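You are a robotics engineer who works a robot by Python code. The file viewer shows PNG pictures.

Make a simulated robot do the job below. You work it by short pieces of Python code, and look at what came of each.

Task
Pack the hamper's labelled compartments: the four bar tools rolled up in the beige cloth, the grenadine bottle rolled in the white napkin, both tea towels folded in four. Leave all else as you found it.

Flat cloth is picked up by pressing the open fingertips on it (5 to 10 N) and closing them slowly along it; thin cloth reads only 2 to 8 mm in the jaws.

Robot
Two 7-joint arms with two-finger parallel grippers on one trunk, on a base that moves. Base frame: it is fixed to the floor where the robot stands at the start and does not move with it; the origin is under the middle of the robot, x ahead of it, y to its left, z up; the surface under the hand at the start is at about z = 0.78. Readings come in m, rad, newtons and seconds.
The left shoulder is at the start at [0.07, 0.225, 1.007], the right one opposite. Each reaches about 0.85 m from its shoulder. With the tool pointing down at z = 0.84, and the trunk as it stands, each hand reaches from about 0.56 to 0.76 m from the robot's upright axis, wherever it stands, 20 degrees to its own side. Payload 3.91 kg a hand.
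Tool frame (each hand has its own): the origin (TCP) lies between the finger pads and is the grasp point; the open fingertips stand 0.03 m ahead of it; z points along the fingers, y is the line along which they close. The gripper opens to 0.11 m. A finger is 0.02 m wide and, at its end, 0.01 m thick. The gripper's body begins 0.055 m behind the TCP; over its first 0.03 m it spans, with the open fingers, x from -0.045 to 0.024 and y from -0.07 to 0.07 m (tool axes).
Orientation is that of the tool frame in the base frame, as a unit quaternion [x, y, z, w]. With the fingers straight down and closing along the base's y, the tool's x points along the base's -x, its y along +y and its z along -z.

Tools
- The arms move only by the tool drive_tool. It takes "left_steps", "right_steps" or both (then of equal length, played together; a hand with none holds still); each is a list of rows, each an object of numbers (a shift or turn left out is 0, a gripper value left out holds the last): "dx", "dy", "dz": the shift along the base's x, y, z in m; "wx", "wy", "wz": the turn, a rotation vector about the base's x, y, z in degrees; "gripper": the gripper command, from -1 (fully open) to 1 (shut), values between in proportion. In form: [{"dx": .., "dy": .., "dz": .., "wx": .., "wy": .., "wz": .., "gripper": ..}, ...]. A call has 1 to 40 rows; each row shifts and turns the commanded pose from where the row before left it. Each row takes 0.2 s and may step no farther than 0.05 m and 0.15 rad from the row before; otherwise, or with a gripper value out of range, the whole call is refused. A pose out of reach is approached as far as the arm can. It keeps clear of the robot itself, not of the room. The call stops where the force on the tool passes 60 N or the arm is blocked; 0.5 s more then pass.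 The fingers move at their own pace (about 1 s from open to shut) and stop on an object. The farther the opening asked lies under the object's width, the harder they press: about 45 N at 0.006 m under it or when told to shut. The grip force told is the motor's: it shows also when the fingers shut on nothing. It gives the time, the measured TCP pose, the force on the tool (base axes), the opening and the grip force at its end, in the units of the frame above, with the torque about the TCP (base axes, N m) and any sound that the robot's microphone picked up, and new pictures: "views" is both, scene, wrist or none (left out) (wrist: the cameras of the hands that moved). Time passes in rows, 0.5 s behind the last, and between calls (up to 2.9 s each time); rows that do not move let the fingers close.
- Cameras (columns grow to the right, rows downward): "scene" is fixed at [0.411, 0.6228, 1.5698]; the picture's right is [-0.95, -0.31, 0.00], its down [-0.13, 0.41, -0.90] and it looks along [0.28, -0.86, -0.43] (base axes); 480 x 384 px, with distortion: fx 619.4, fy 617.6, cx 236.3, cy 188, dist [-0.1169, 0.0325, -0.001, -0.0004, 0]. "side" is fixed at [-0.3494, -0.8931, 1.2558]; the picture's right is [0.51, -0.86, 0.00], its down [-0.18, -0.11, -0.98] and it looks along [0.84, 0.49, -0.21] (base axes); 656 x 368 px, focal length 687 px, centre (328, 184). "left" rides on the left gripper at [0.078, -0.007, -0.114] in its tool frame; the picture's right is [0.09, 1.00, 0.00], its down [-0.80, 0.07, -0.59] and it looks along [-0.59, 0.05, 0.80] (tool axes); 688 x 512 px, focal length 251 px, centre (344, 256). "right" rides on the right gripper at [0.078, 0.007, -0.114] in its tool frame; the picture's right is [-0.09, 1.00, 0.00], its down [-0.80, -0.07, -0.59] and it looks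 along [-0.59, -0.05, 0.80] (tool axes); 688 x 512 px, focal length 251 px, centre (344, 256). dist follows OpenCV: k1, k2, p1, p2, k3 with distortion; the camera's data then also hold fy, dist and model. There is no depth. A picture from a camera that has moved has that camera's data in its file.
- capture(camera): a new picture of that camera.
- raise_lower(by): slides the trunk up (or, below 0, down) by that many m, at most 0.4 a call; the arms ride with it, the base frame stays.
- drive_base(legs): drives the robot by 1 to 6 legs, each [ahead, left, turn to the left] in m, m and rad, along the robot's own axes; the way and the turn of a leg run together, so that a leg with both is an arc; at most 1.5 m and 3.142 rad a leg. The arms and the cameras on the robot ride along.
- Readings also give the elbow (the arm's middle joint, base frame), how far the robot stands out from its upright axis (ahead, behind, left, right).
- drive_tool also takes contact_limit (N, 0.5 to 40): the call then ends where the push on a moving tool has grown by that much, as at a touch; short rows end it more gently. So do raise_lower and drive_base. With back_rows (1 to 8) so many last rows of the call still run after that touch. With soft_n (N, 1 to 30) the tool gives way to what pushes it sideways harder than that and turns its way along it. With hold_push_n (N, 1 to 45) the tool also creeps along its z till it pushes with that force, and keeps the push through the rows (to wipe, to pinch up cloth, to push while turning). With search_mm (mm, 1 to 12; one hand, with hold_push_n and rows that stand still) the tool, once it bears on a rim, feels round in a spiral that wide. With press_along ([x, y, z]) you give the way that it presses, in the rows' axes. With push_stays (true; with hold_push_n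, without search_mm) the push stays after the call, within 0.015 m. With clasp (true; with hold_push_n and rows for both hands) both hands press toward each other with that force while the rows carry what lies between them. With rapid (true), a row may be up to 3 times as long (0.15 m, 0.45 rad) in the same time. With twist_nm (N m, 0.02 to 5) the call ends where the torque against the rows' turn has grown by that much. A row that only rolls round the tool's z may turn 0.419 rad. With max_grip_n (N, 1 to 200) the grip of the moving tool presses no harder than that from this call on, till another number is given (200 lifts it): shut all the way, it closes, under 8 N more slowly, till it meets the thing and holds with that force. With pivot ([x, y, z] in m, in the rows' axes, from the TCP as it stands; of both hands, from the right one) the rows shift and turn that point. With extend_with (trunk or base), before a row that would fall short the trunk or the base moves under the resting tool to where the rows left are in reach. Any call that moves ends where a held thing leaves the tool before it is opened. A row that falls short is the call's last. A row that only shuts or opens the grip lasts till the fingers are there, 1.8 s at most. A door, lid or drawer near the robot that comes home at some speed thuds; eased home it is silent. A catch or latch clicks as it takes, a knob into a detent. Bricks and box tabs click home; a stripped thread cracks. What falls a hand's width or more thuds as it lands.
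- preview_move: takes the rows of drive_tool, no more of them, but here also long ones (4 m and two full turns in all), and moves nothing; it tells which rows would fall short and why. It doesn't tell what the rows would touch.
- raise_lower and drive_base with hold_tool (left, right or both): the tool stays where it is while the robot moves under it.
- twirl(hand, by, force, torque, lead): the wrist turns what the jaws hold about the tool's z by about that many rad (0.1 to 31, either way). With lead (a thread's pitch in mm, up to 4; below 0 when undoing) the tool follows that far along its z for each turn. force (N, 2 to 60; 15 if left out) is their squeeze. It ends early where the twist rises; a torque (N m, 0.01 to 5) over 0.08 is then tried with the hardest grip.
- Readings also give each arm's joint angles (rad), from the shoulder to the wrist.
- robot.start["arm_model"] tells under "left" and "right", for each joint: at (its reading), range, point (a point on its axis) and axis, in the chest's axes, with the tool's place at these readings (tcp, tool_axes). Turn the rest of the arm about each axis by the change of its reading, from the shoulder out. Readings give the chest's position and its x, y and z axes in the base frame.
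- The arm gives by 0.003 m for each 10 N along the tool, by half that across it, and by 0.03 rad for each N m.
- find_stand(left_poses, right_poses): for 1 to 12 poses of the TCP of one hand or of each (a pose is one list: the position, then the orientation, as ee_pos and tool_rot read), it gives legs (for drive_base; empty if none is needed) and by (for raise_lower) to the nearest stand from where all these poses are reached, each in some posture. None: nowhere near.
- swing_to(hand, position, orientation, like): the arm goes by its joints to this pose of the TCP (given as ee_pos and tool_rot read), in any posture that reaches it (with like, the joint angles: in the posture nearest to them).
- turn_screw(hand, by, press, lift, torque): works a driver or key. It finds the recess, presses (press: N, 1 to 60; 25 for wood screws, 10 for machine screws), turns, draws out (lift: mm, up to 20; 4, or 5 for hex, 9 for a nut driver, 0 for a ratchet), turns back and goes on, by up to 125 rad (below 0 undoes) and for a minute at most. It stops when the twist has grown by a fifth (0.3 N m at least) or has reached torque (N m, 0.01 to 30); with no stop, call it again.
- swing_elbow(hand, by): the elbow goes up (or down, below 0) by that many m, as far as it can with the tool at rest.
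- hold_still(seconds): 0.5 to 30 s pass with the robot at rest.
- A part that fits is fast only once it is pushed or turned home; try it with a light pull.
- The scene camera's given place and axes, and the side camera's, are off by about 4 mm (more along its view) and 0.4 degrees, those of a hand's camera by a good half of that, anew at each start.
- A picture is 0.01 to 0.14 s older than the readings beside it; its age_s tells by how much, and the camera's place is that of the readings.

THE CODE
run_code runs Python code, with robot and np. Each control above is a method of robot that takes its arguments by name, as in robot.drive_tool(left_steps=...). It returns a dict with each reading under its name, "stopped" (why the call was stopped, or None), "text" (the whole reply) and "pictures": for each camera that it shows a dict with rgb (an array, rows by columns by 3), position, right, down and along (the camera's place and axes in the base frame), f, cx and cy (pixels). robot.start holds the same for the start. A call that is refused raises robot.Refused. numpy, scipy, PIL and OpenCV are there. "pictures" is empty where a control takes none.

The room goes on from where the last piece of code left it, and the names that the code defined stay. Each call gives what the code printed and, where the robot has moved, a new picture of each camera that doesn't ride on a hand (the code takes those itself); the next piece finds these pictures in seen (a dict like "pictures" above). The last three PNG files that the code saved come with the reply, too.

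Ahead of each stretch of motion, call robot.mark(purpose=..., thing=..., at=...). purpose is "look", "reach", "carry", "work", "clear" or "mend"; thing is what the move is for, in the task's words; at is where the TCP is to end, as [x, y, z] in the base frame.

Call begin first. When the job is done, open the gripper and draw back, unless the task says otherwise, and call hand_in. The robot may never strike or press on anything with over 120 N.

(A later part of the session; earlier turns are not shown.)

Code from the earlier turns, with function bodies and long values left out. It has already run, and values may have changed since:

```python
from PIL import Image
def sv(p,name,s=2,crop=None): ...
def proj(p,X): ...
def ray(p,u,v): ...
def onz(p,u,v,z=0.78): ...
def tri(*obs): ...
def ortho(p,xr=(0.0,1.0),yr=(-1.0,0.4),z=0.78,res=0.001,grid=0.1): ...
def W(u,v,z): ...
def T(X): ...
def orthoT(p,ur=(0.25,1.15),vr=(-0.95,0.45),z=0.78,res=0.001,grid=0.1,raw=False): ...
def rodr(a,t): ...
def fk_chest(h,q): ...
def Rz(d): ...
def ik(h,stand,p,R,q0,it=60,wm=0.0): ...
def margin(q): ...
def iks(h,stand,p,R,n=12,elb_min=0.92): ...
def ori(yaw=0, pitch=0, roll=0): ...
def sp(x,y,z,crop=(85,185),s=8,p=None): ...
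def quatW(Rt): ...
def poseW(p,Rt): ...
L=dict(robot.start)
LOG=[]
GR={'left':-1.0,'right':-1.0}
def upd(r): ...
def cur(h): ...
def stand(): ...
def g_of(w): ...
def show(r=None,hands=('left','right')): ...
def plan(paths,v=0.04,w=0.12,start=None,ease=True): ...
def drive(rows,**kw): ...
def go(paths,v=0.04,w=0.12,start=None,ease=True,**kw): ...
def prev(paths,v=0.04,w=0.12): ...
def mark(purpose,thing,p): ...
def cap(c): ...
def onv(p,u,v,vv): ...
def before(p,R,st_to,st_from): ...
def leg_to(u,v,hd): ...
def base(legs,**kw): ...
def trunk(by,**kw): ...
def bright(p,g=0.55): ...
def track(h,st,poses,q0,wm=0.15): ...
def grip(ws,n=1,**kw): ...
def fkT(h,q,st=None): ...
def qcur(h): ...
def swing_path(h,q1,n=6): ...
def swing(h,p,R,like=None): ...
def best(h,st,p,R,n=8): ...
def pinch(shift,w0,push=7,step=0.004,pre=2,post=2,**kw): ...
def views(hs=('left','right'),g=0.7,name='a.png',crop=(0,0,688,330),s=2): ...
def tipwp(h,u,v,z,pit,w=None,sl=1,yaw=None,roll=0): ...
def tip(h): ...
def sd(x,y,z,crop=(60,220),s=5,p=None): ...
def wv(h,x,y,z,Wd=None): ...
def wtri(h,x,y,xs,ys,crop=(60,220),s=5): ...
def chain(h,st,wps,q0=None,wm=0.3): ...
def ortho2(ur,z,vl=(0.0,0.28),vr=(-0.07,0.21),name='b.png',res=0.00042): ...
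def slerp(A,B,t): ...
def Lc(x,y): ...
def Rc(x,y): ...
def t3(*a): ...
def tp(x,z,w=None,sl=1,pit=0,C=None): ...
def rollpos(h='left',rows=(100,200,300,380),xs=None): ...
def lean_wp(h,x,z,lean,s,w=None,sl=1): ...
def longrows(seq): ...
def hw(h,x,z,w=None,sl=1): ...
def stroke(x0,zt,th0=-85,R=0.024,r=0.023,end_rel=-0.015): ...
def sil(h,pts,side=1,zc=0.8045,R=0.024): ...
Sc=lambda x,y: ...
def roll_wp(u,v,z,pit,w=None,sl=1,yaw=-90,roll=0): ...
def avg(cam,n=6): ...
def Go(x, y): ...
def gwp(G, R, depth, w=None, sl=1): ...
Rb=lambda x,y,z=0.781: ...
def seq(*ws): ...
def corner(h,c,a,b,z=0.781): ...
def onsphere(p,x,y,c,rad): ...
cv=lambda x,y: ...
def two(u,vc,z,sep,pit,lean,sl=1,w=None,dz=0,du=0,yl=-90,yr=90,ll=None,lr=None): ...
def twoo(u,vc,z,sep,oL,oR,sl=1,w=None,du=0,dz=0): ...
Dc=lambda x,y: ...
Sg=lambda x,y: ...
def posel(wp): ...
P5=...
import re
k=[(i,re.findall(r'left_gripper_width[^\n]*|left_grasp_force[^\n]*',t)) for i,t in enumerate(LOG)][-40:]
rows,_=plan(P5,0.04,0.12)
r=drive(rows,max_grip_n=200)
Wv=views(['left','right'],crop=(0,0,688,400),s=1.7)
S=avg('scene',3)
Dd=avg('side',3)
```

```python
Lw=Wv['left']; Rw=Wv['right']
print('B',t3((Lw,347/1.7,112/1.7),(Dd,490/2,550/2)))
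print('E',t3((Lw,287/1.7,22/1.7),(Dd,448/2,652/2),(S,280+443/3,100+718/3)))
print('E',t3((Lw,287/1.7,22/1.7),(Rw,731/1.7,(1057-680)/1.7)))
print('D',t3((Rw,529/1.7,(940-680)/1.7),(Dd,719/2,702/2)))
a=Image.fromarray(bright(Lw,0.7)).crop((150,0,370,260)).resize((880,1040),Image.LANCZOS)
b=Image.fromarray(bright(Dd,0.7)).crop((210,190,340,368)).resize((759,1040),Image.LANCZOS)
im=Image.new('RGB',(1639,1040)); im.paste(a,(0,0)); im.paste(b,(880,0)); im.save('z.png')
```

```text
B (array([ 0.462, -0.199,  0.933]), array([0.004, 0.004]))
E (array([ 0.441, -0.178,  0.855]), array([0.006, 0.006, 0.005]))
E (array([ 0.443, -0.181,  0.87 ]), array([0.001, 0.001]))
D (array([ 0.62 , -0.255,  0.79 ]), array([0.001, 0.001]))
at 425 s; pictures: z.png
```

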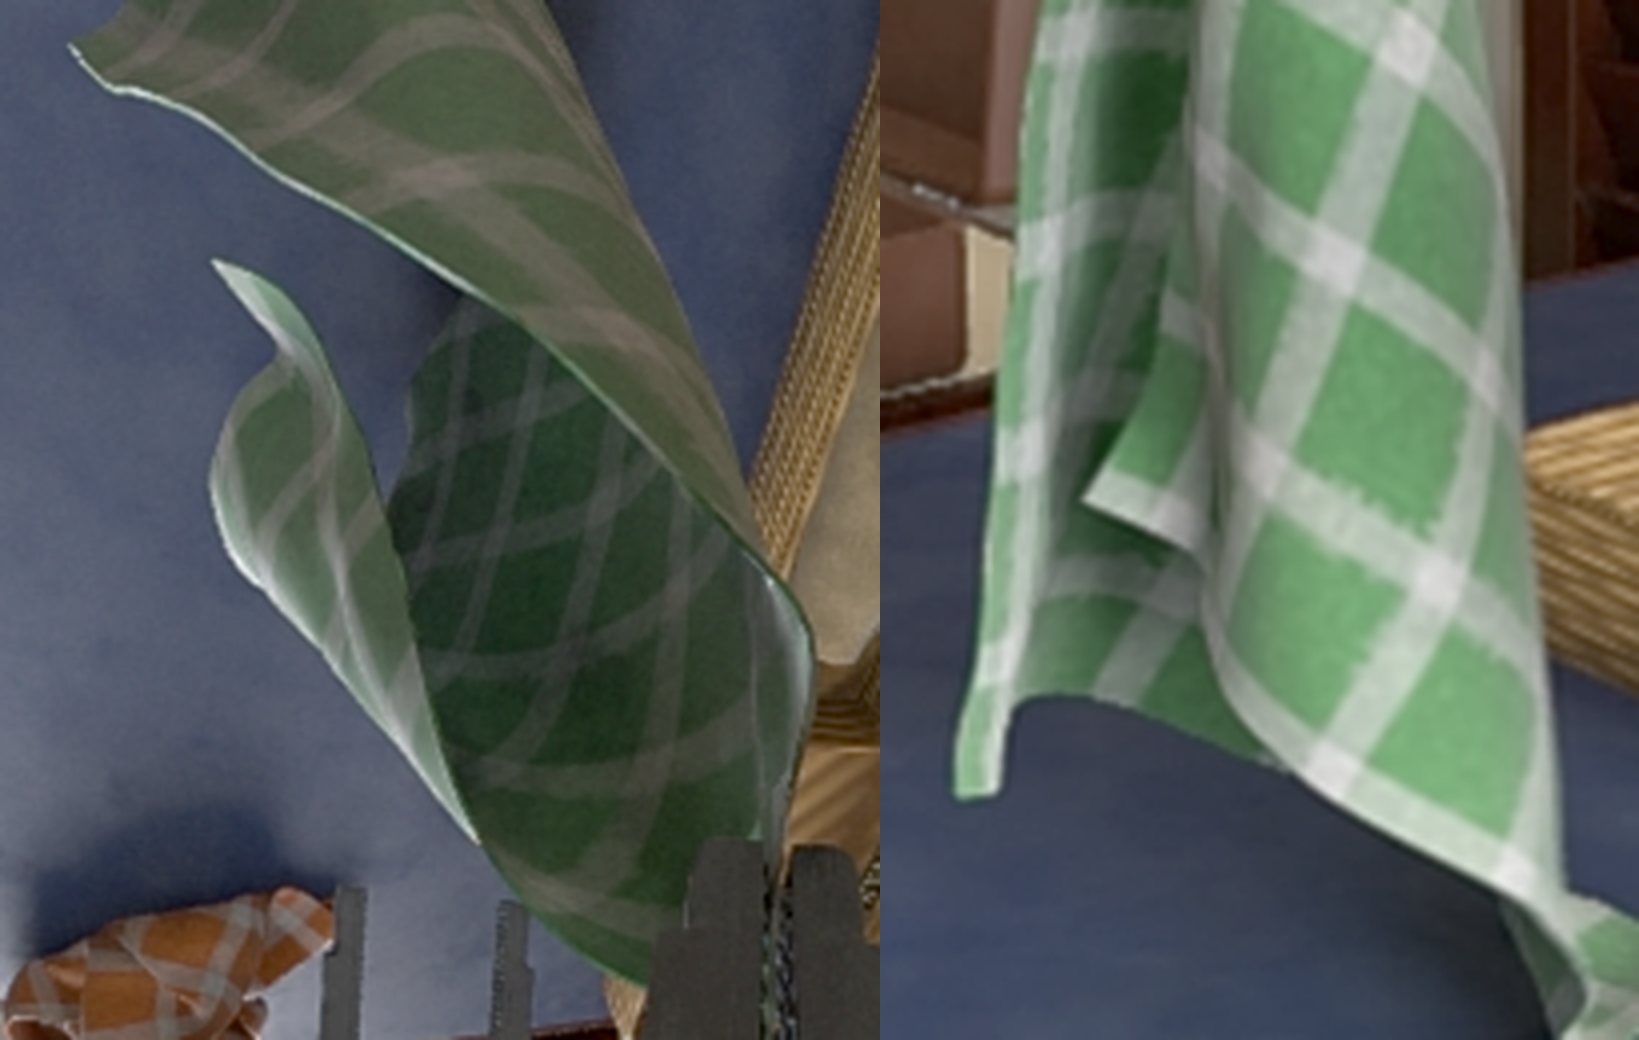

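```python
ql=L['left_joint angles']; qr=L['right_joint angles']; st=stand()
for (u,v,z) in [(0.55,-0.22,1.19),(0.58,-0.2,1.19),(0.58,-0.15,1.19)]:
  for yaw,pit,roll in [(-15,28,0),(0,28,0),(-10,28,12),(10,28,12),(0,20,15)]:
    w=tipwp('left',u,v,z,pit,yaw=yaw,roll=roll); q,e,_=ik('left',st,w[0],w[1],ql+np.array([0,0,0,0,0,0,1.0]))
    print((u,v,z),yaw,pit,roll,round(e,4),q.round(2))
def ori_az(az,el):
    # fingers at azimuth az (deg), el deg below the horizontal, camera below
    return Rz(az)@ori(0,90-el,0)
for G in [(0.53,-0.27,0.96),(0.55,-0.25,0.96)]:
  for az in [20,35,50,65]:
    for el in [0,15]:
        R=ori_az(az,el); q,e,pts=ik('right',st,np.array(G)-0.02*R[:,2],R,qr,wm=0.2)
        print(G,az,el,round(e,4),q.round(2),pts[5].round(2),pts[3].round(2))
```

```text
(0.55, -0.22, 1.19) -15 28 0 0.0 [ 2.2   0.76 -1.97  2.1  -1.26 -0.06  2.61]
(0.55, -0.22, 1.19) 0 28 0 0.0001 [ 2.18  0.77 -1.95  2.09 -1.27 -0.07  2.87]
(0.55, -0.22, 1.19) -10 28 12 0.0 [ 2.2   0.56 -1.98  2.04 -1.4  -0.07  2.75]
(0.55, -0.22, 1.19) 10 28 12 0.0171 [ 2.12  0.63 -1.9   2.   -1.44 -0.09  2.97]
(0.55, -0.22, 1.19) 0 20 15 0.0 [ 2.21  0.46 -2.02  1.9  -1.44  0.1   2.85]
(0.58, -0.2, 1.19) -15 28 0 0.0 [ 2.18  0.78 -2.    1.99 -1.22 -0.06  2.48]
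(0.58, -0.2, 1.19) 0 28 0 0.0 [ 2.16  0.79 -1.98  1.99 -1.24 -0.06  2.74]
(0.58, -0.2, 1.19) -10 28 12 0.0001 [ 2.18  0.6  -2.01  1.94 -1.37 -0.09  2.62]
(0.58, -0.2, 1.19) 10 28 12 0.0 [ 2.16  0.61 -1.99  1.94 -1.38 -0.1   2.96]
(0.58, -0.2, 1.19) 0 20 15 0.0 [ 2.17  0.49 -2.02  1.79 -1.44  0.06  2.73]
(0.58, -0.15, 1.19) -15 28 0 0.0 [ 2.2   0.94 -2.02  2.   -1.23 -0.06  2.34]
(0.58, -0.15, 1.19) 0 28 0 0.0 [ 2.18  0.94 -2.01  2.   -1.24 -0.07  2.6 ]
(0.58, -0.15, 1.19) -10 28 12 0.0 [ 2.19  0.76 -2.04  1.98 -1.36 -0.13  2.49]
(0.58, -0.15, 1.19) 10 28 12 0.0 [ 2.18  0.77 -2.02  1.97 -1.37 -0.14  2.84]
(0.58, -0.15, 1.19) 0 20 15 0.0002 [ 2.19  0.64 -2.05  1.83 -1.44  0.02  2.62]
(0.53, -0.27, 0.96) 20 0 0.0 [ 0.12  0.07 -1.21  1.31  0.85  0.08  0.31] [ 0.33 -0.34  0.96] [ 0.15 -0.61  1.07]
(0.53, -0.27, 0.96) 20 15 0.0 [ 0.22  0.16 -1.3   1.5   0.83 -0.36  0.31] [ 0.34 -0.34  1.01] [ 0.18 -0.64  1.07]
(0.53, -0.27, 0.96) 35 0 0.0 [ 0.21  0.26 -1.23  1.41  0.6   0.12  0.43] [ 0.36 -0.39  0.96] [ 0.18 -0.67  1.08]
(0.53, -0.27, 0.96) 35 15 0.0 [ 0.3   0.35 -1.28  1.6   0.49 -0.29  0.46] [ 0.36 -0.39  1.01] [ 0.2  -0.69  1.09]
(0.53, -0.27, 0.96) 50 0 0.0 [ 0.3   0.38 -1.21  1.42  0.31  0.25  0.52] [ 0.4  -0.43  0.96] [ 0.2  -0.7   1.09]
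(0.53, -0.27, 0.96) 50 15 0.0 [ 0.38  0.46 -1.23  1.6   0.16 -0.13  0.57] [ 0.4  -0.43  1.01] [ 0.22 -0.72  1.11]
(0.53, -0.27, 0.96) 65 0 0.0 [ 0.42  0.42 -1.19  1.34  0.03  0.44  0.56] [ 0.44 -0.46  0.96] [ 0.23 -0.71  1.11]
(0.53, -0.27, 0.96) 65 15 0.0 [ 0.5   0.5  -1.21  1.52 -0.13  0.1   0.62] [ 0.44 -0.45  1.01] [ 0.25 -0.73  1.13]
(0.55, -0.25, 0.96) 20 0 0.0 [ 0.19  0.   -1.22  1.19  0.85  0.07  0.35] [ 0.35 -0.32  0.96] [ 0.17 -0.59  1.07]
(0.55, -0.25, 0.96) 20 15 0.0 [ 0.3   0.1  -1.33  1.4   0.82 -0.39  0.37] [ 0.36 -0.32  1.01] [ 0.2  -0.62  1.08]
(0.55, -0.25, 0.96) 35 0 0.0 [ 0.26  0.19 -1.23  1.32  0.58  0.11  0.45] [ 0.38 -0.37  0.96] [ 0.19 -0.64  1.08]
(0.55, -0.25, 0.96) 35 15 0.0 [ 0.35  0.27 -1.28  1.51  0.47 -0.3   0.49] [ 0.38 -0.37  1.01] [ 0.22 -0.67  1.09]
(0.55, -0.25, 0.96) 50 0 0.0 [ 0.35  0.3  -1.2   1.33  0.29  0.25  0.53] [ 0.42 -0.41  0.96] [ 0.22 -0.68  1.09]
(0.55, -0.25, 0.96) 50 15 0.0 [ 0.43  0.38 -1.23  1.51  0.14 -0.13  0.59] [ 0.42 -0.41  1.01] [ 0.24 -0.7   1.11]
(0.55, -0.25, 0.96) 65 0 0.0 [ 0.47  0.34 -1.19  1.24  0.02  0.45  0.57] [ 0.46 -0.44  0.96] [ 0.25 -0.69  1.11]
(0.55, -0.25, 0.96) 65 15 0.0 [ 0.55  0.41 -1.21  1.42 -0.14  0.1   0.63] [ 0.46 -0.43  1.01] [ 0.26 -0.71  1.13]
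at 425 s; pictures: none, as the robot has not moved
```

```python
def tipR(p,R,w=None,sl=1): return (np.array(p,float)-0.03*R[:,2],R,w,sl)
P6={'left':[tipwp('left',0.545,-0.195,1.185,27,None,yaw=-48,roll=-4,sl=1.3),tipwp('left',0.575,-0.19,1.195,26,None,yaw=-5,roll=8,sl=1.3)],
    'right':[tipR((0.48,-0.40,0.945),slerp(cur('right')[1],ori_az(35,5),0.5) ,0.05),tipR((0.465,-0.32,0.965),ori_az(35,5),0.04)]}
r=prev(P6)
if 'fall short' not in r['text']:
    mark('reach','green tea towel',(0.53,-0.27,0.965))
    go(P6)
    Wv=views(['left','right'],crop=(0,0,688,400),s=1.7)
    S=avg('scene',3); Dd=avg('side',3); sv(S,'s.png',3,crop=(280,100,480,384)); sv(Dd,'d.png',2)
```

```text
rows 16
every row is in reach
left p [ 0.562 -0.194  1.222] z [ 0.445  0.125 -0.887] y [0.08  0.981 0.179] F [-2.5  1.7 -1. ] w 0.0028 g 7.5 q [ 2.22  0.7  -2.02  1.98 -1.34 -0.04  2.67] elb [0.304 0.02  1.501]
right p [ 0.44  -0.338  0.968] z [ 0.816  0.572 -0.084] y [-0.574  0.819  0.001] F [-5.5  1.1 -0.1] w 0.0399 g 0.0 q [ 0.12  0.53 -1.34  1.75  0.7   0.    0.38] elb [ 0.141 -0.744  1.095]
stand [ 0.04  -0.383  0.118  1.362] t 432.9
  >> left joints allow a turn about the tool's z of: [5.76, -0.349] | right joints allow a turn about the tool's z of: [3.316, -3.84]
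at 434 s; pictures: scene, side, a.png, s.png, d.png
```

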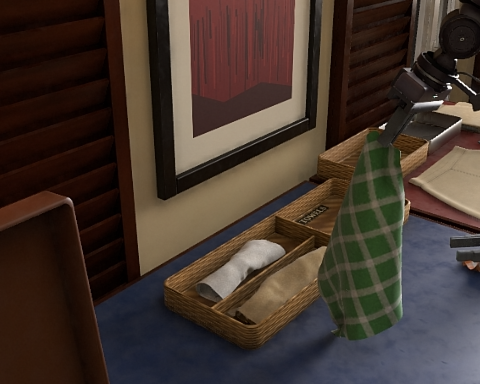

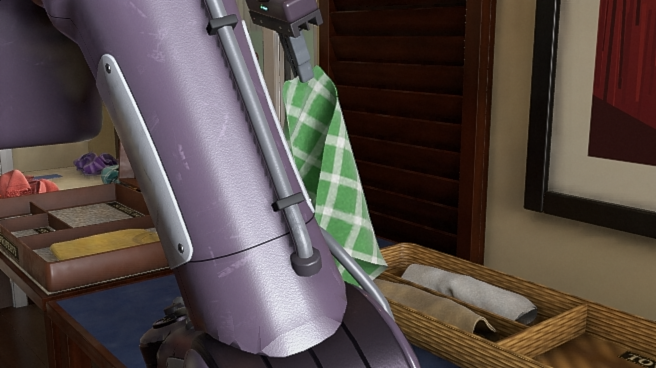

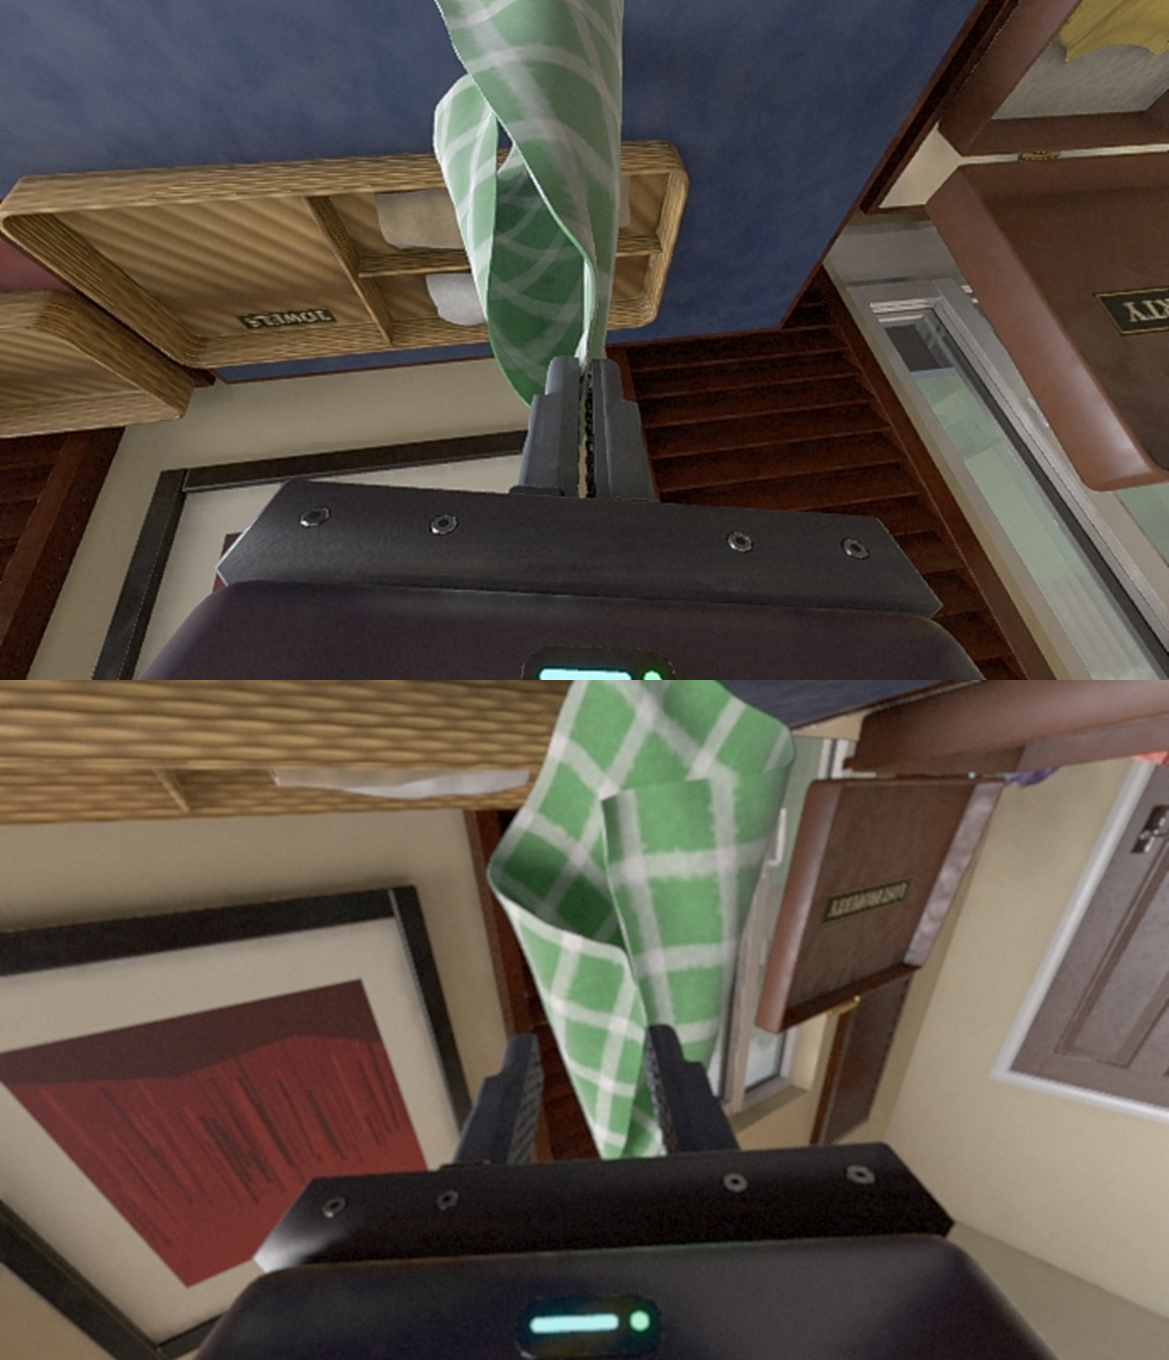

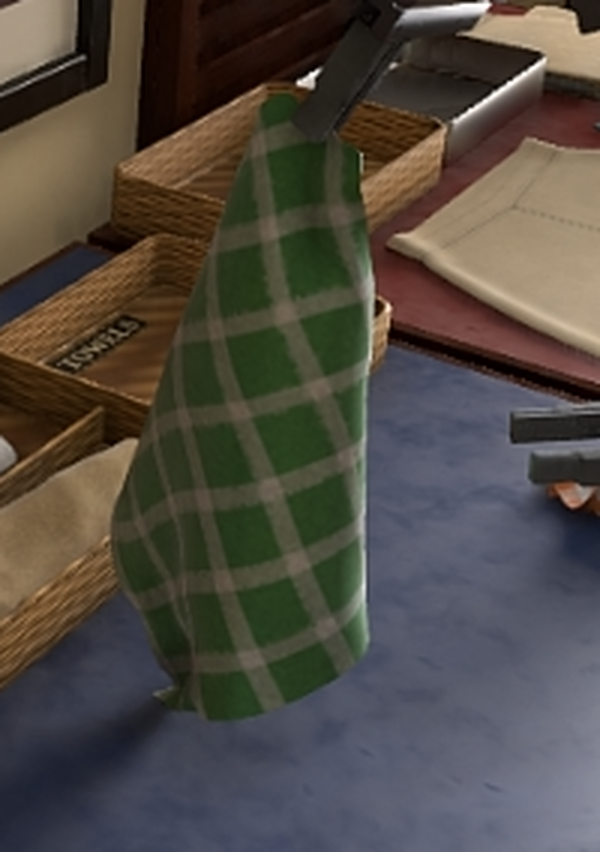

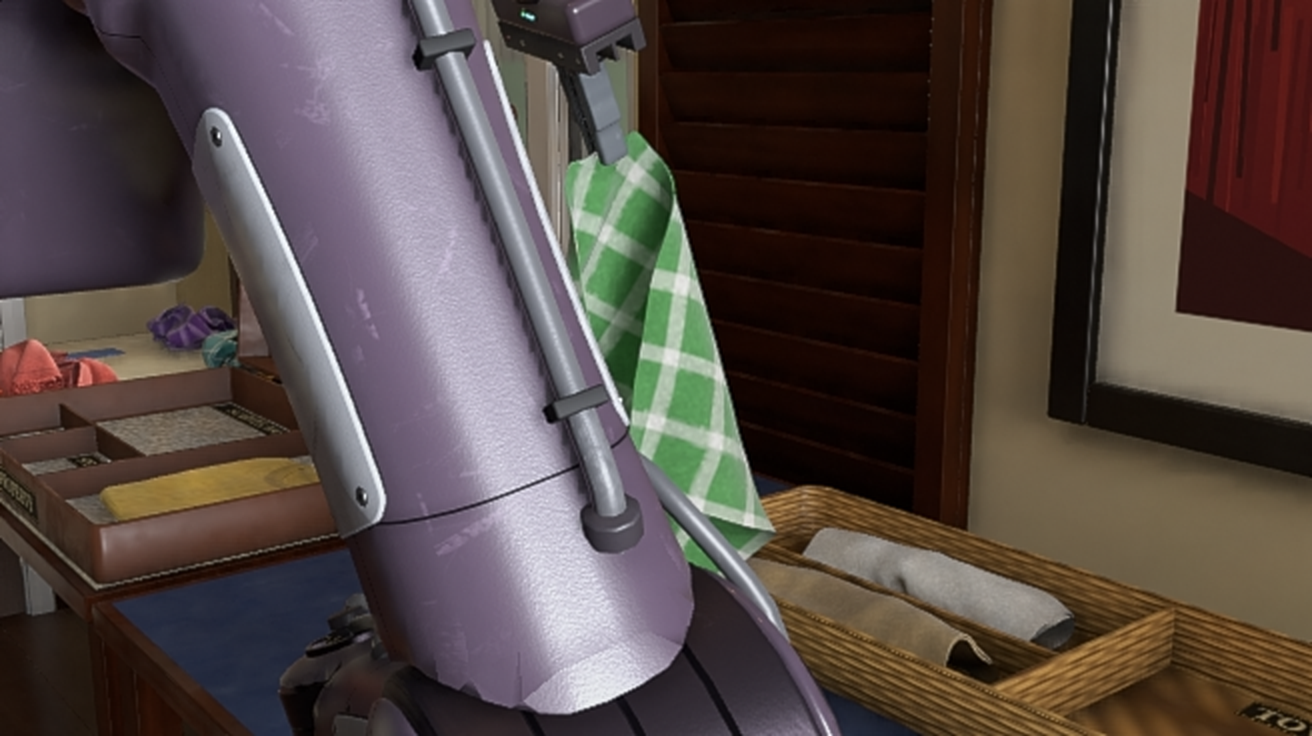

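```python
Lw=Wv['left']; Rw=avg('right',3)
print('Q',t3((Rw,489/1.7,(880-680)/1.7),(Dd,773/2,530/2)))
print('B?',t3((Rw,625/1.7,(958-680)/1.7),(Lw,468/1.7,75/1.7)))
print('E?',t3((Rw,603/1.7,(798-680)/1.7),(S,280+369/3,100+642/3)))
G=tip('left')
for r_ in (0.27,0.28,0.29): print('B',r_,onsphere(Rw,625/1.7,(958-680)/1.7,G,r_))
for r_ in (0.31,0.32,0.33): print('E',r_,onsphere(Rw,603/1.7,(798-680)/1.7,G,r_))
a=Image.fromarray(bright(Rw,0.7)).crop((270,0,490,290)).resize((880,1160),Image.LANCZOS).rotate(180)
b=Image.fromarray(bright(Lw,0.7)).crop((230,0,400,290)).resize((680,1160),Image.LANCZOS)
im=Image.new('RGB',(1560,1160)); im.paste(a,(0,0)); im.paste(b,(880,0)); im.save('z.png')
```

```text
Q (array([ 0.675, -0.255,  0.912]), array([0.002, 0.002]))
B? (array([ 0.57 , -0.225,  0.963]), array([0.007, 0.007]))
E? (array([ 0.528, -0.241,  0.861]), array([0.022, 0.022]))
B 0.27 [array([ 0.735, -0.084,  1.005]), array([ 0.508, -0.265,  0.945])]
B 0.28 [array([ 0.748, -0.073,  1.009]), array([ 0.495, -0.276,  0.941])]
B 0.29 [array([ 0.761, -0.063,  1.012]), array([ 0.482, -0.286,  0.938])]
E 0.31 [array([ 0.57 , -0.227,  0.875]), array([ 0.57 , -0.227,  0.875])]
E 0.32 [array([ 0.57 , -0.227,  0.875]), array([ 0.57 , -0.227,  0.875])]
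E 0.33 [array([ 0.513, -0.27 ,  0.881]), array([ 0.626, -0.185,  0.869])]
at 437 s; pictures: z.png
```

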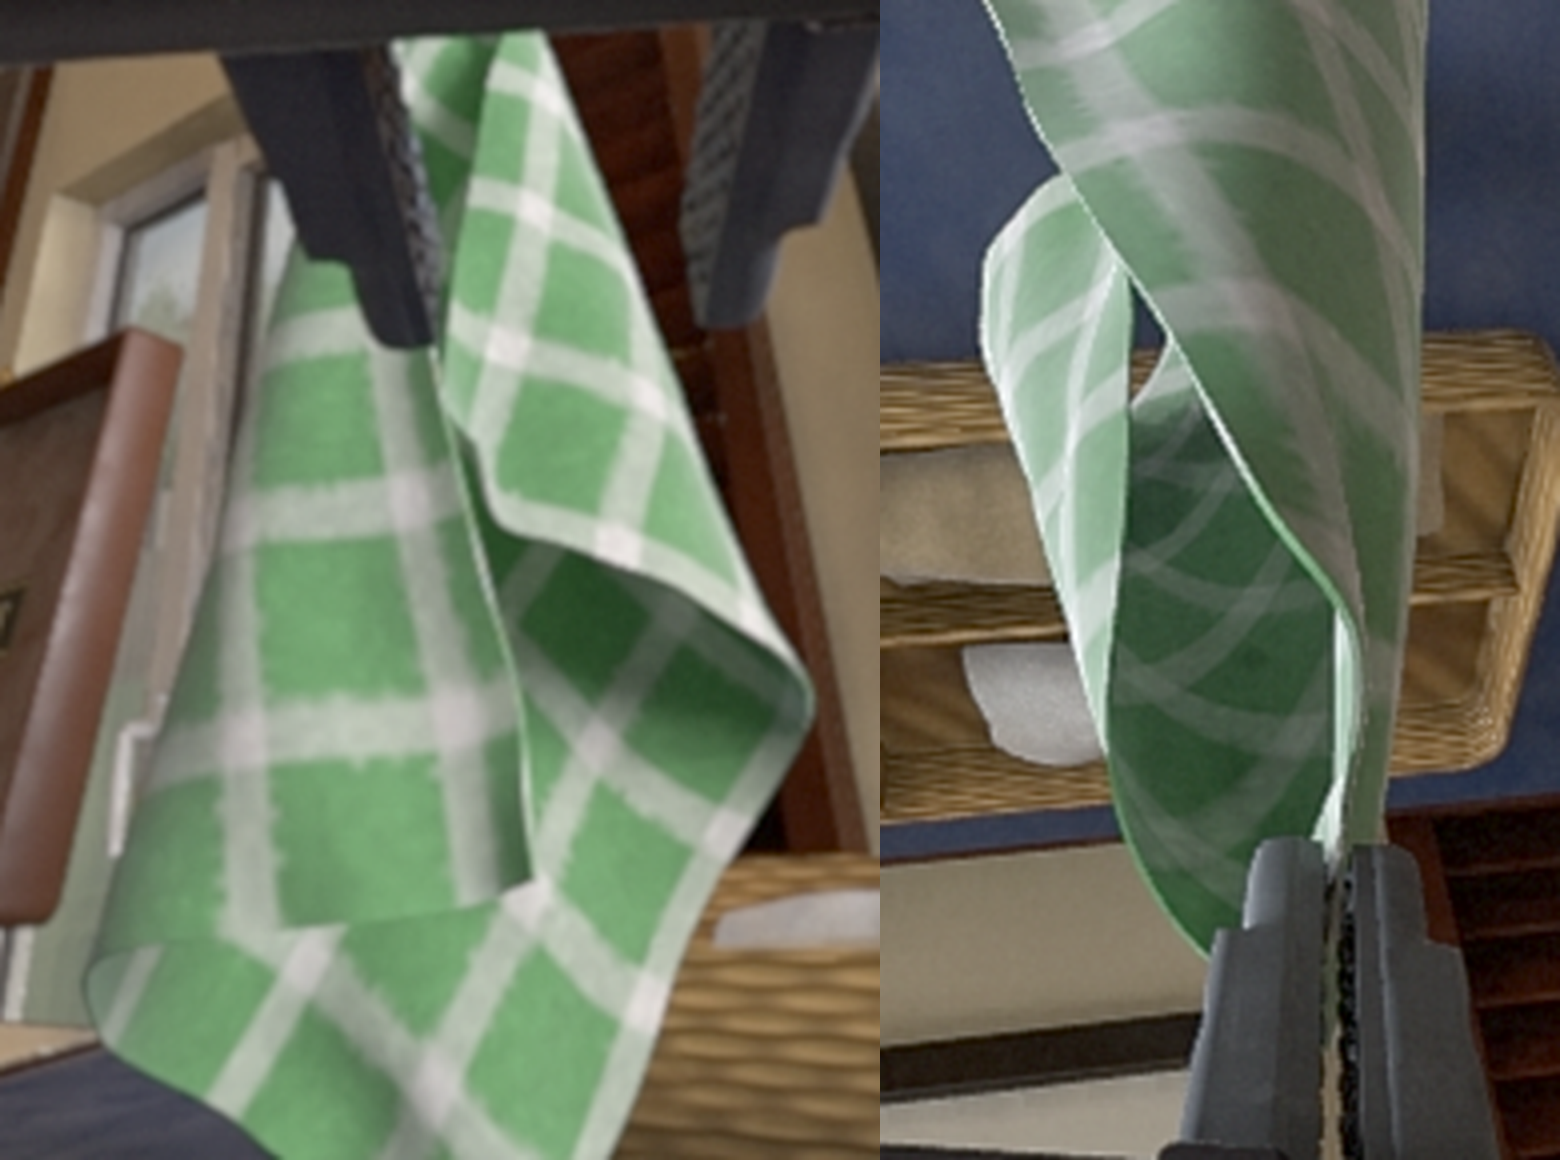

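```python
def rp(X,Y): return (Rw,490-X/4,290-Y/4)
def lp(X,Y): return (Lw,230+(X-880)/4,Y/4)
Es=[(535,880),(520,725),(455,485),(425,320)]
Ls=[(1010,52),(1062,165),(1150,305),(1235,440),(1300,545)]
for e in Es:
    for l in Ls:
        X,er=t3(rp(*e),lp(*l))
        if er.max()<0.006: print('E-edge',e,l,X,er)
Bs={'b1':(510,355),'b2':(535,215),'b3':(540,100),'c1':(650,405),'c0':(618,540),'e1':(447,320),'e2':(468,190),'e3':(488,75),'b0':(500,505),'tip':(445,400)}
Lb=[(1085,310),(1075,425),(1010,355),(1128,385),(1112,575),(1110,260),(1010,235),(1045,540),(1060,190)]
for n,e in Bs.items():
    for l in Lb:
        X,er=t3(rp(*e),lp(*l))
        if er.max()<0.004: print(n,l,X,er)
```

```text
E-edge (425, 320) (1010, 52) [ 0.534 -0.23   1.004] [0.004 0.004]
b1 (1110, 260) [ 0.576 -0.22   1.006] [0.001 0.001]
b1 (1060, 190) [ 0.563 -0.23   1.   ] [0.001 0.001]
b2 (1075, 425) [ 0.584 -0.23   1.054] [0.001 0.001]
b2 (1010, 355) [ 0.571 -0.241  1.047] [0.003 0.003]
b3 (1112, 575) [ 0.589 -0.228  1.102] [0.003 0.003]
b3 (1045, 540) [ 0.582 -0.237  1.097] [0.001 0.001]
c1 (1075, 425) [ 0.623 -0.24   0.994] [0.002 0.002]
c1 (1010, 355) [ 0.604 -0.252  0.988] [0. 0.]
c0 (1085, 310) [ 0.612 -0.232  0.954] [0.001 0.001]
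c0 (1128, 385) [ 0.631 -0.222  0.958] [0.002 0.002]
c0 (1010, 235) [ 0.592 -0.247  0.95 ] [0.003 0.003]
e2 (1085, 310) [ 0.559 -0.223  1.057] [0.001 0.001]
e2 (1128, 385) [ 0.57  -0.215  1.064] [0.003 0.003]
e2 (1110, 260) [ 0.555 -0.22   1.054] [0.004 0.004]
e2 (1010, 235) [ 0.547 -0.234  1.049] [0.003 0.003]
e2 (1060, 190) [ 0.545 -0.228  1.047] [0.004 0.004]
e3 (1075, 425) [ 0.559 -0.228  1.098] [0.002 0.002]
e3 (1010, 355) [ 0.55  -0.237  1.089] [0.001 0.001]
e3 (1112, 575) [ 0.577 -0.221  1.114] [0.004 0.004]
at 437 s; pictures: none, as the robot has not moved
```

```python
RL=Rz(45)@ori(-85,31,-12)
P7={'left':[tipR((0.585,-0.19,1.195),RL,None,1.5)],
    'right':[tipR((0.455,-0.268,0.965),ori_az(20,3),0.036)]}
r=prev(P7)
if 'fall short' not in r['text']:
    go(P7)
    Wv=views(['left','right'],crop=(0,0,688,400),s=1.7)
    S=avg('scene',3); Dd=avg('side',3)
    Lw=avg('left',3); Rw=avg('right',3)
    a=Image.fromarray(bright(Rw,0.7)).crop((270,0,490,290)).resize((880,1160),Image.LANCZOS).rotate(180)
    b=Image.fromarray(bright(Lw,0.7)).crop((180,0,400,290)).resize((880,1160),Image.LANCZOS)
    im=Image.new('RGB',(1760,1160)); im.paste(a,(0,0)); im.paste(b,(880,0)); im.save('z.png')
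    sv(S,'s.png',3,crop=(280,100,480,384))
```

```text
rows 9
every row is in reach
left p [ 0.57  -0.197  1.219] z [ 0.492  0.239 -0.837] y [0.464 0.741 0.484] F [-2.5  0.6 -0.5] w 0.0028 g 7.5 q [ 2.28  0.55 -2.13  1.96 -1.33 -0.08  2.24] elb [ 0.315 -0.016  1.526]
right p [ 0.427 -0.278  0.967] z [ 0.94   0.338 -0.054] y [-0.338  0.941  0.001] F [-5.2  1.8 -0.5] w 0.0367 g 0.1 q [ 0.01  0.15 -1.35  1.51  1.    0.03  0.2 ] elb [ 0.112 -0.636  1.062]
stand [ 0.04  -0.383  0.118  1.361] t 439.2
  >> left joints allow a turn about the tool's z of: [5.411, -0.698] | right joints allow a turn about the tool's z of: [3.142, -3.491]
at 440 s; pictures: scene, side, a.png, z.png, s.png
```

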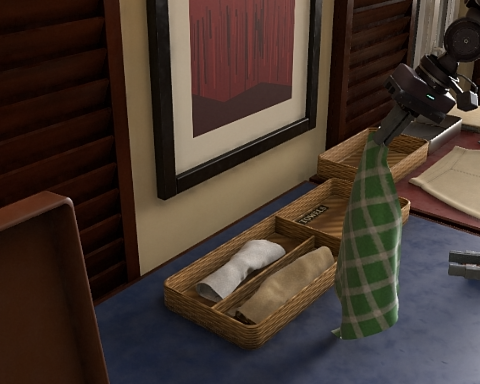

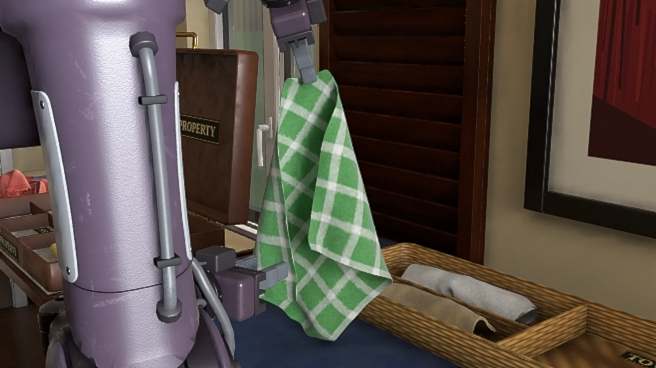

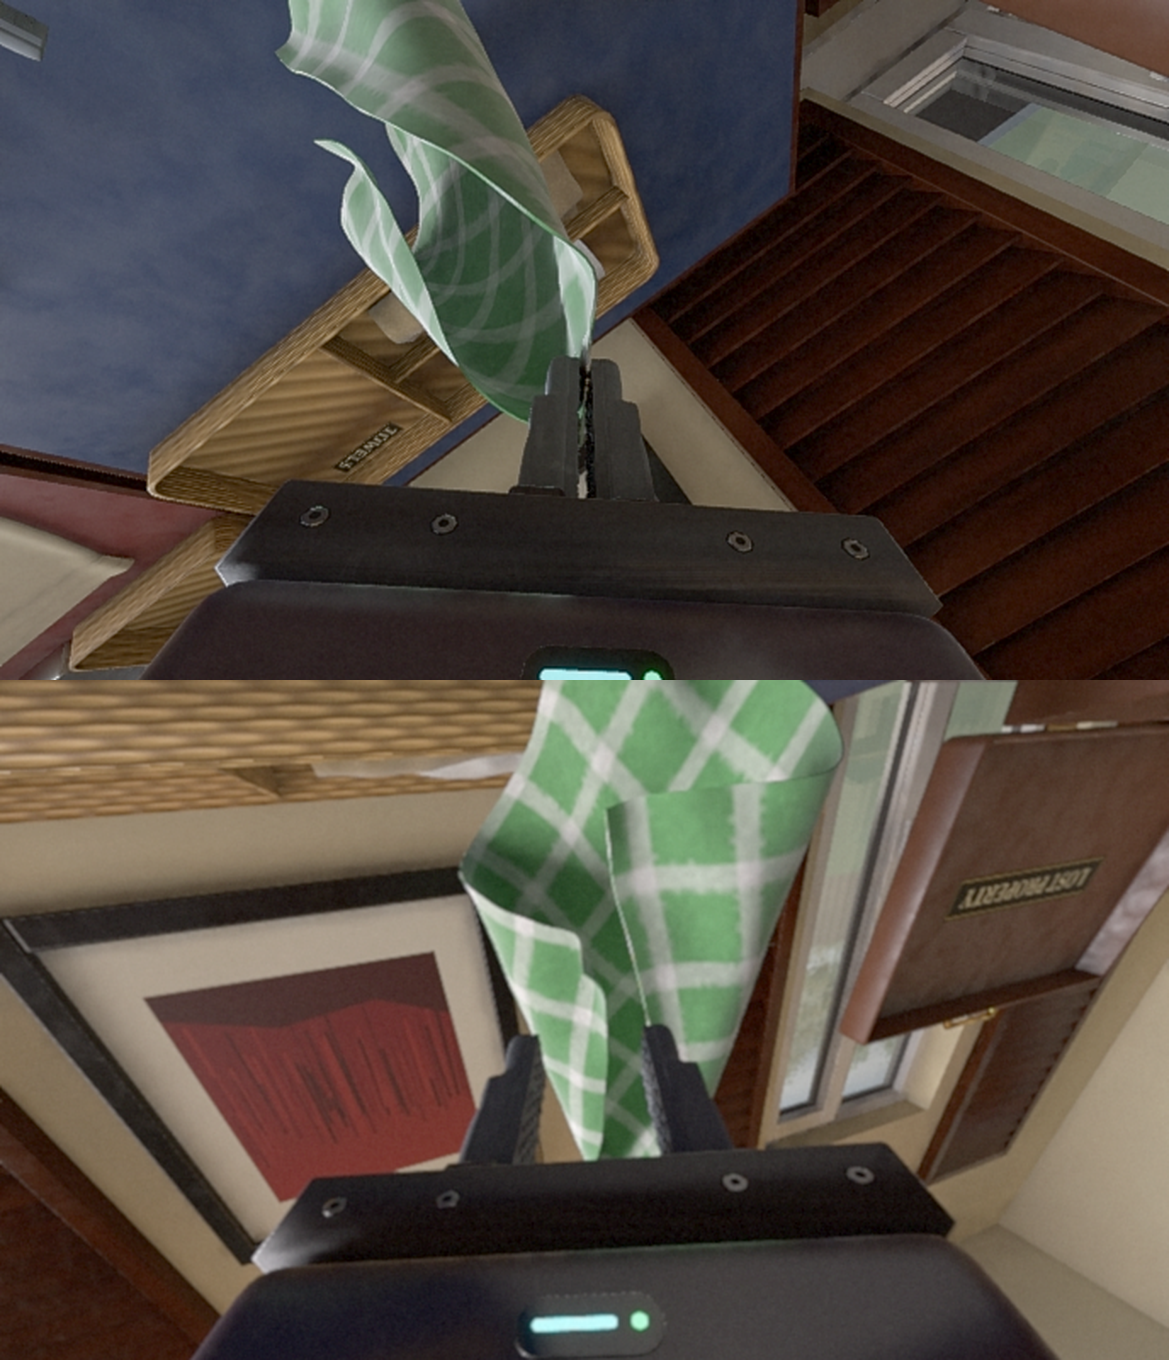

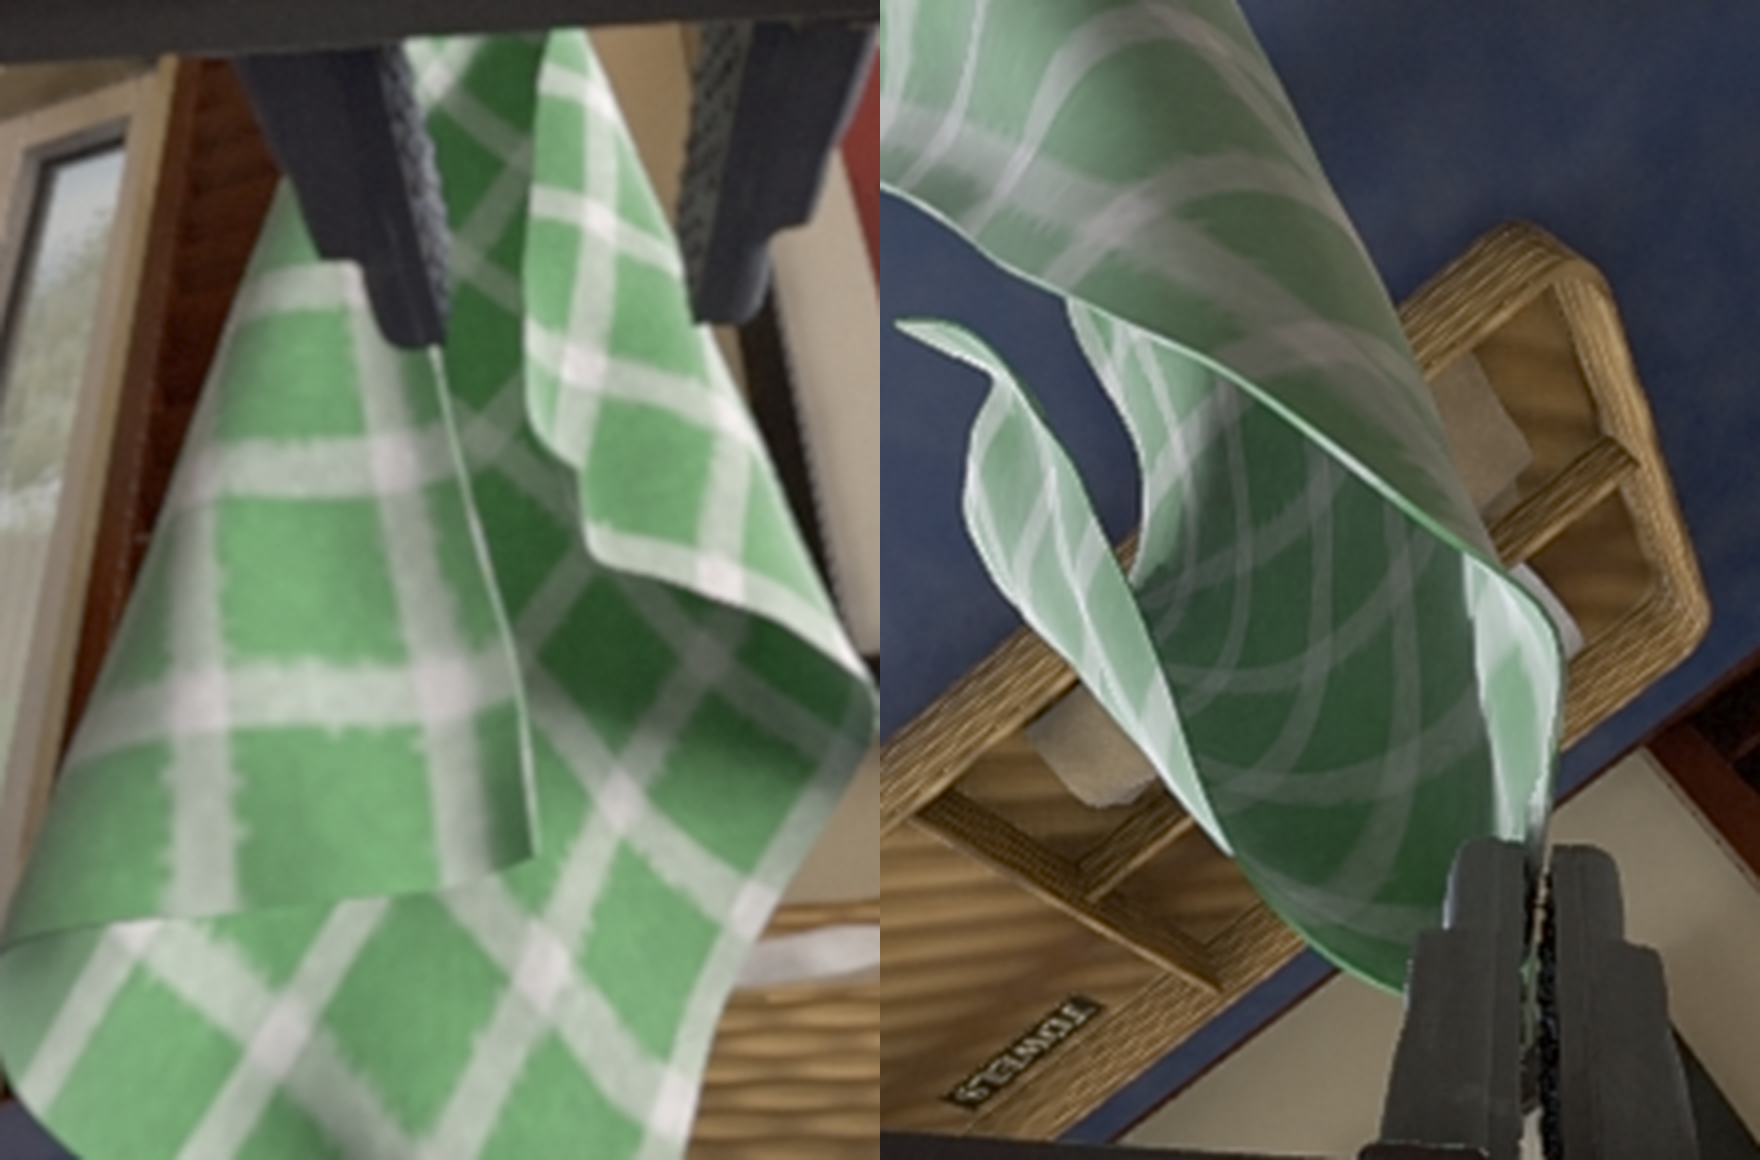

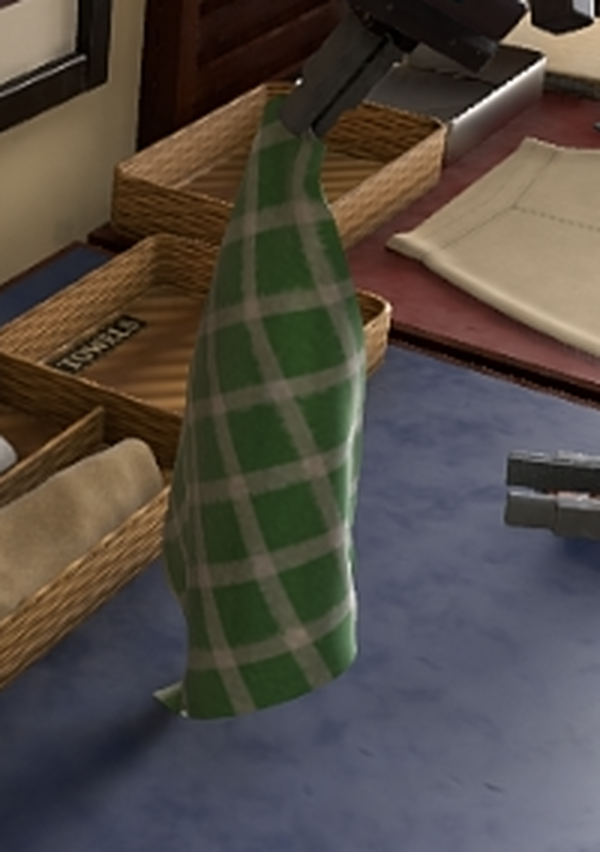

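```python
def lp(X,Y): return (Lw,180+(X-880)/4,Y/4)
print('B',t3(rp(580,470),lp(897,323)), t3(rp(580,470),lp(897,323),(Dd,309,247)))
print('b0',t3(rp(598,558),lp(993,373)))
print('c0',t3(rp(722,592),lp(965,470)), t3(rp(722,592),(Dd,352,264)))
print('E',t3(rp(535,855),(Lw,277/1.7,53/1.7)))
Es=[(515,660),(452,420)]
Ls=[(915,200),(965,235),(1040,285),(1090,305),(1180,350)]
for e in Es:
    for l in Ls:
        X,er=t3(rp(*e),lp(*l))
        if er.max()<0.005: print('E-edge',e,l,X,er)
for e in [(525,330),(530,200)]:
    for l in [(985,345),(1015,385),(1050,430),(1085,490),(1110,545),(1135,605)]:
        X,er=t3(rp(*e),lp(*l))
        if er.max()<0.003: print('B-edge',e,l,X,er)
sv(Dd,'d.png',6,crop=(240,150,410,350))
print(tip('left'),tip('right'))
```

```text
B (array([ 0.547, -0.237,  0.962]), array([0.003, 0.003])) (array([ 0.545, -0.236,  0.963]), array([0.003, 0.005, 0.004]))
b0 (array([ 0.574, -0.231,  0.947]), array([0.003, 0.003]))
c0 (array([ 0.59 , -0.259,  0.937]), array([0.003, 0.003])) (array([ 0.601, -0.255,  0.935]), array([0.003, 0.003]))
E (array([ 0.527, -0.228,  0.888]), array([0.003, 0.003]))
E-edge (515, 660) (915, 200) [ 0.544 -0.218  0.922] [0.002 0.002]
E-edge (515, 660) (965, 235) [ 0.555 -0.214  0.924] [0.002 0.002]
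E-edge (515, 660) (1040, 285) [ 0.574 -0.207  0.926] [0.003 0.003]
E-edge (515, 660) (1090, 305) [ 0.585 -0.2    0.927] [0.001 0.001]
E-edge (515, 660) (1180, 350) [ 0.609 -0.189  0.93 ] [0. 0.]
E-edge (452, 420) (915, 200) [ 0.531 -0.212  0.974] [0.003 0.003]
E-edge (452, 420) (965, 235) [ 0.54  -0.208  0.977] [0.004 0.004]
E-edge (452, 420) (1040, 285) [ 0.554 -0.201  0.983] [0.004 0.004]
E-edge (452, 420) (1090, 305) [ 0.563 -0.196  0.986] [0.003 0.003]
E-edge (452, 420) (1180, 350) [ 0.582 -0.186  0.992] [0.002 0.002]
B-edge (525, 330) (985, 345) [ 0.55  -0.221  1.001] [0.001 0.001]
B-edge (525, 330) (1015, 385) [ 0.558 -0.221  1.005] [0.003 0.003]
B-edge (530, 200) (1050, 430) [ 0.556 -0.221  1.043] [0.002 0.002]
B-edge (530, 200) (1085, 490) [ 0.565 -0.22   1.049] [0.001 0.001]
[ 0.585 -0.189  1.194] [ 0.455 -0.268  0.965]
at 440 s; pictures: d.png
```

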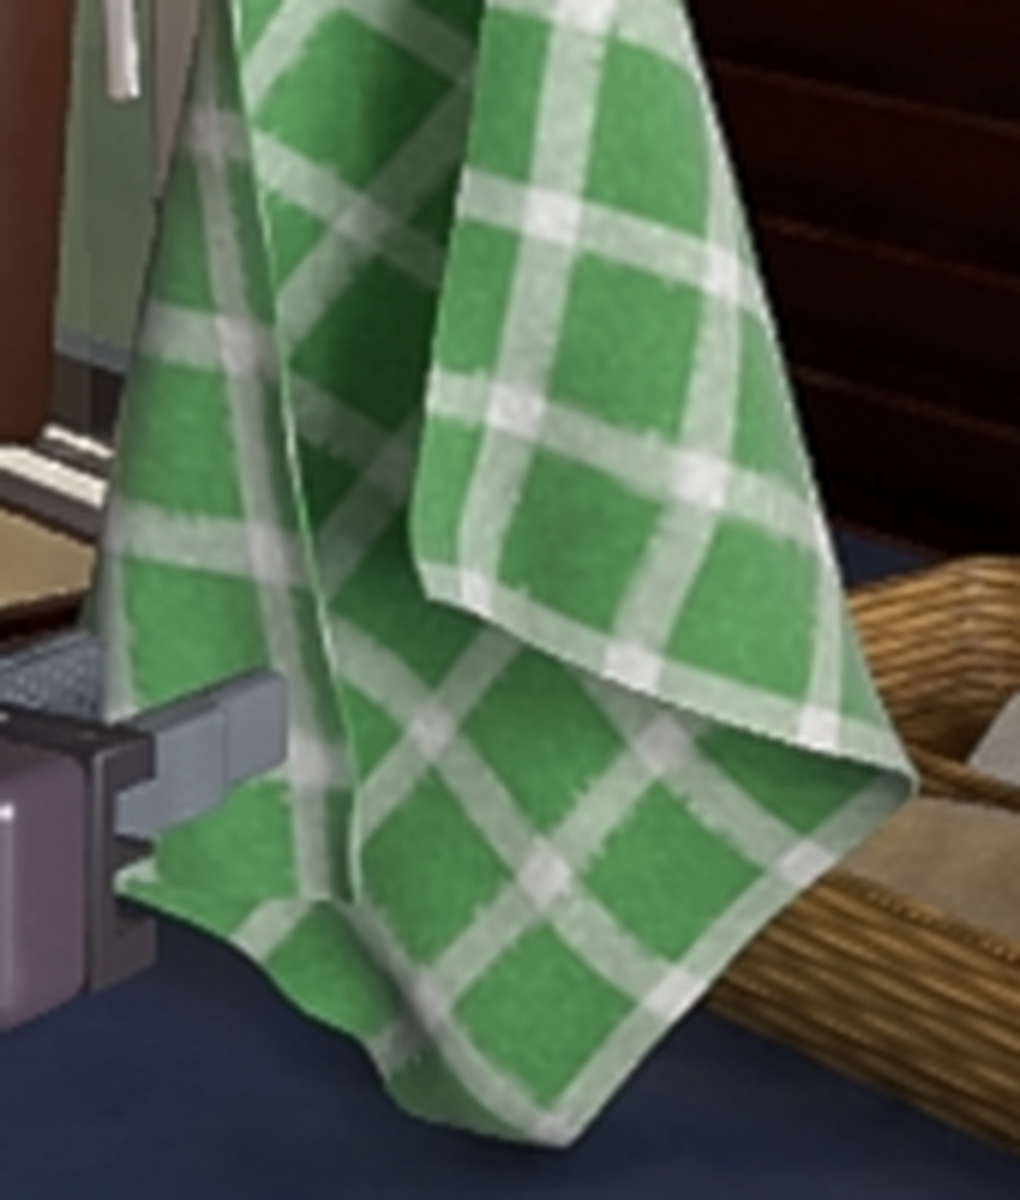

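```python
Rg=ori_az(20,0); tp=np.array([0.567,-0.231,0.966])
P8={'right':[tipR(tp-0.05*Rg[:,2],Rg,0.024),tipR(tp,Rg,0.024,1.6)]}
r=prev(P8)
if 'fall short' not in r['text']:
    mark('reach','green tea towel',tp-0.03*Rg[:,2])
    go(P8)
    Lw=avg('left',3); Rw=avg('right',3); Dd=avg('side',3)
    a=Image.fromarray(bright(Rw,0.7)).crop((270,60,440,290)).resize((680,920),Image.LANCZOS).rotate(180)
    b=Image.fromarray(bright(Lw,0.7)).crop((120,0,330,230)).resize((840,920),Image.LANCZOS)
    im=Image.new('RGB',(1520,920)); im.paste(a,(0,0)); im.paste(b,(680,0)); im.save('z.png')
    sv(Dd,'d.png',6,crop=(240,180,410,320)); print(tip('right'))
```

```text
rows 6
every row is in reach
right p [ 0.539 -0.241  0.966] z [ 0.942  0.337 -0.001] y [-0.337  0.942 -0.   ] F [-5.4  2.6 -0.2] w 0.0238 g 0.2 q [ 0.2  -0.06 -1.2   1.16  0.84  0.07  0.32] elb [ 0.171 -0.573  1.07 ]
stand [ 0.041 -0.382  0.118  1.361] t 442.3
  >> right joints allow a turn about the tool's z of: [0.873, -4.189]
[ 0.567 -0.231  0.966]
at 442 s; pictures: scene, side, z.png, d.png
```

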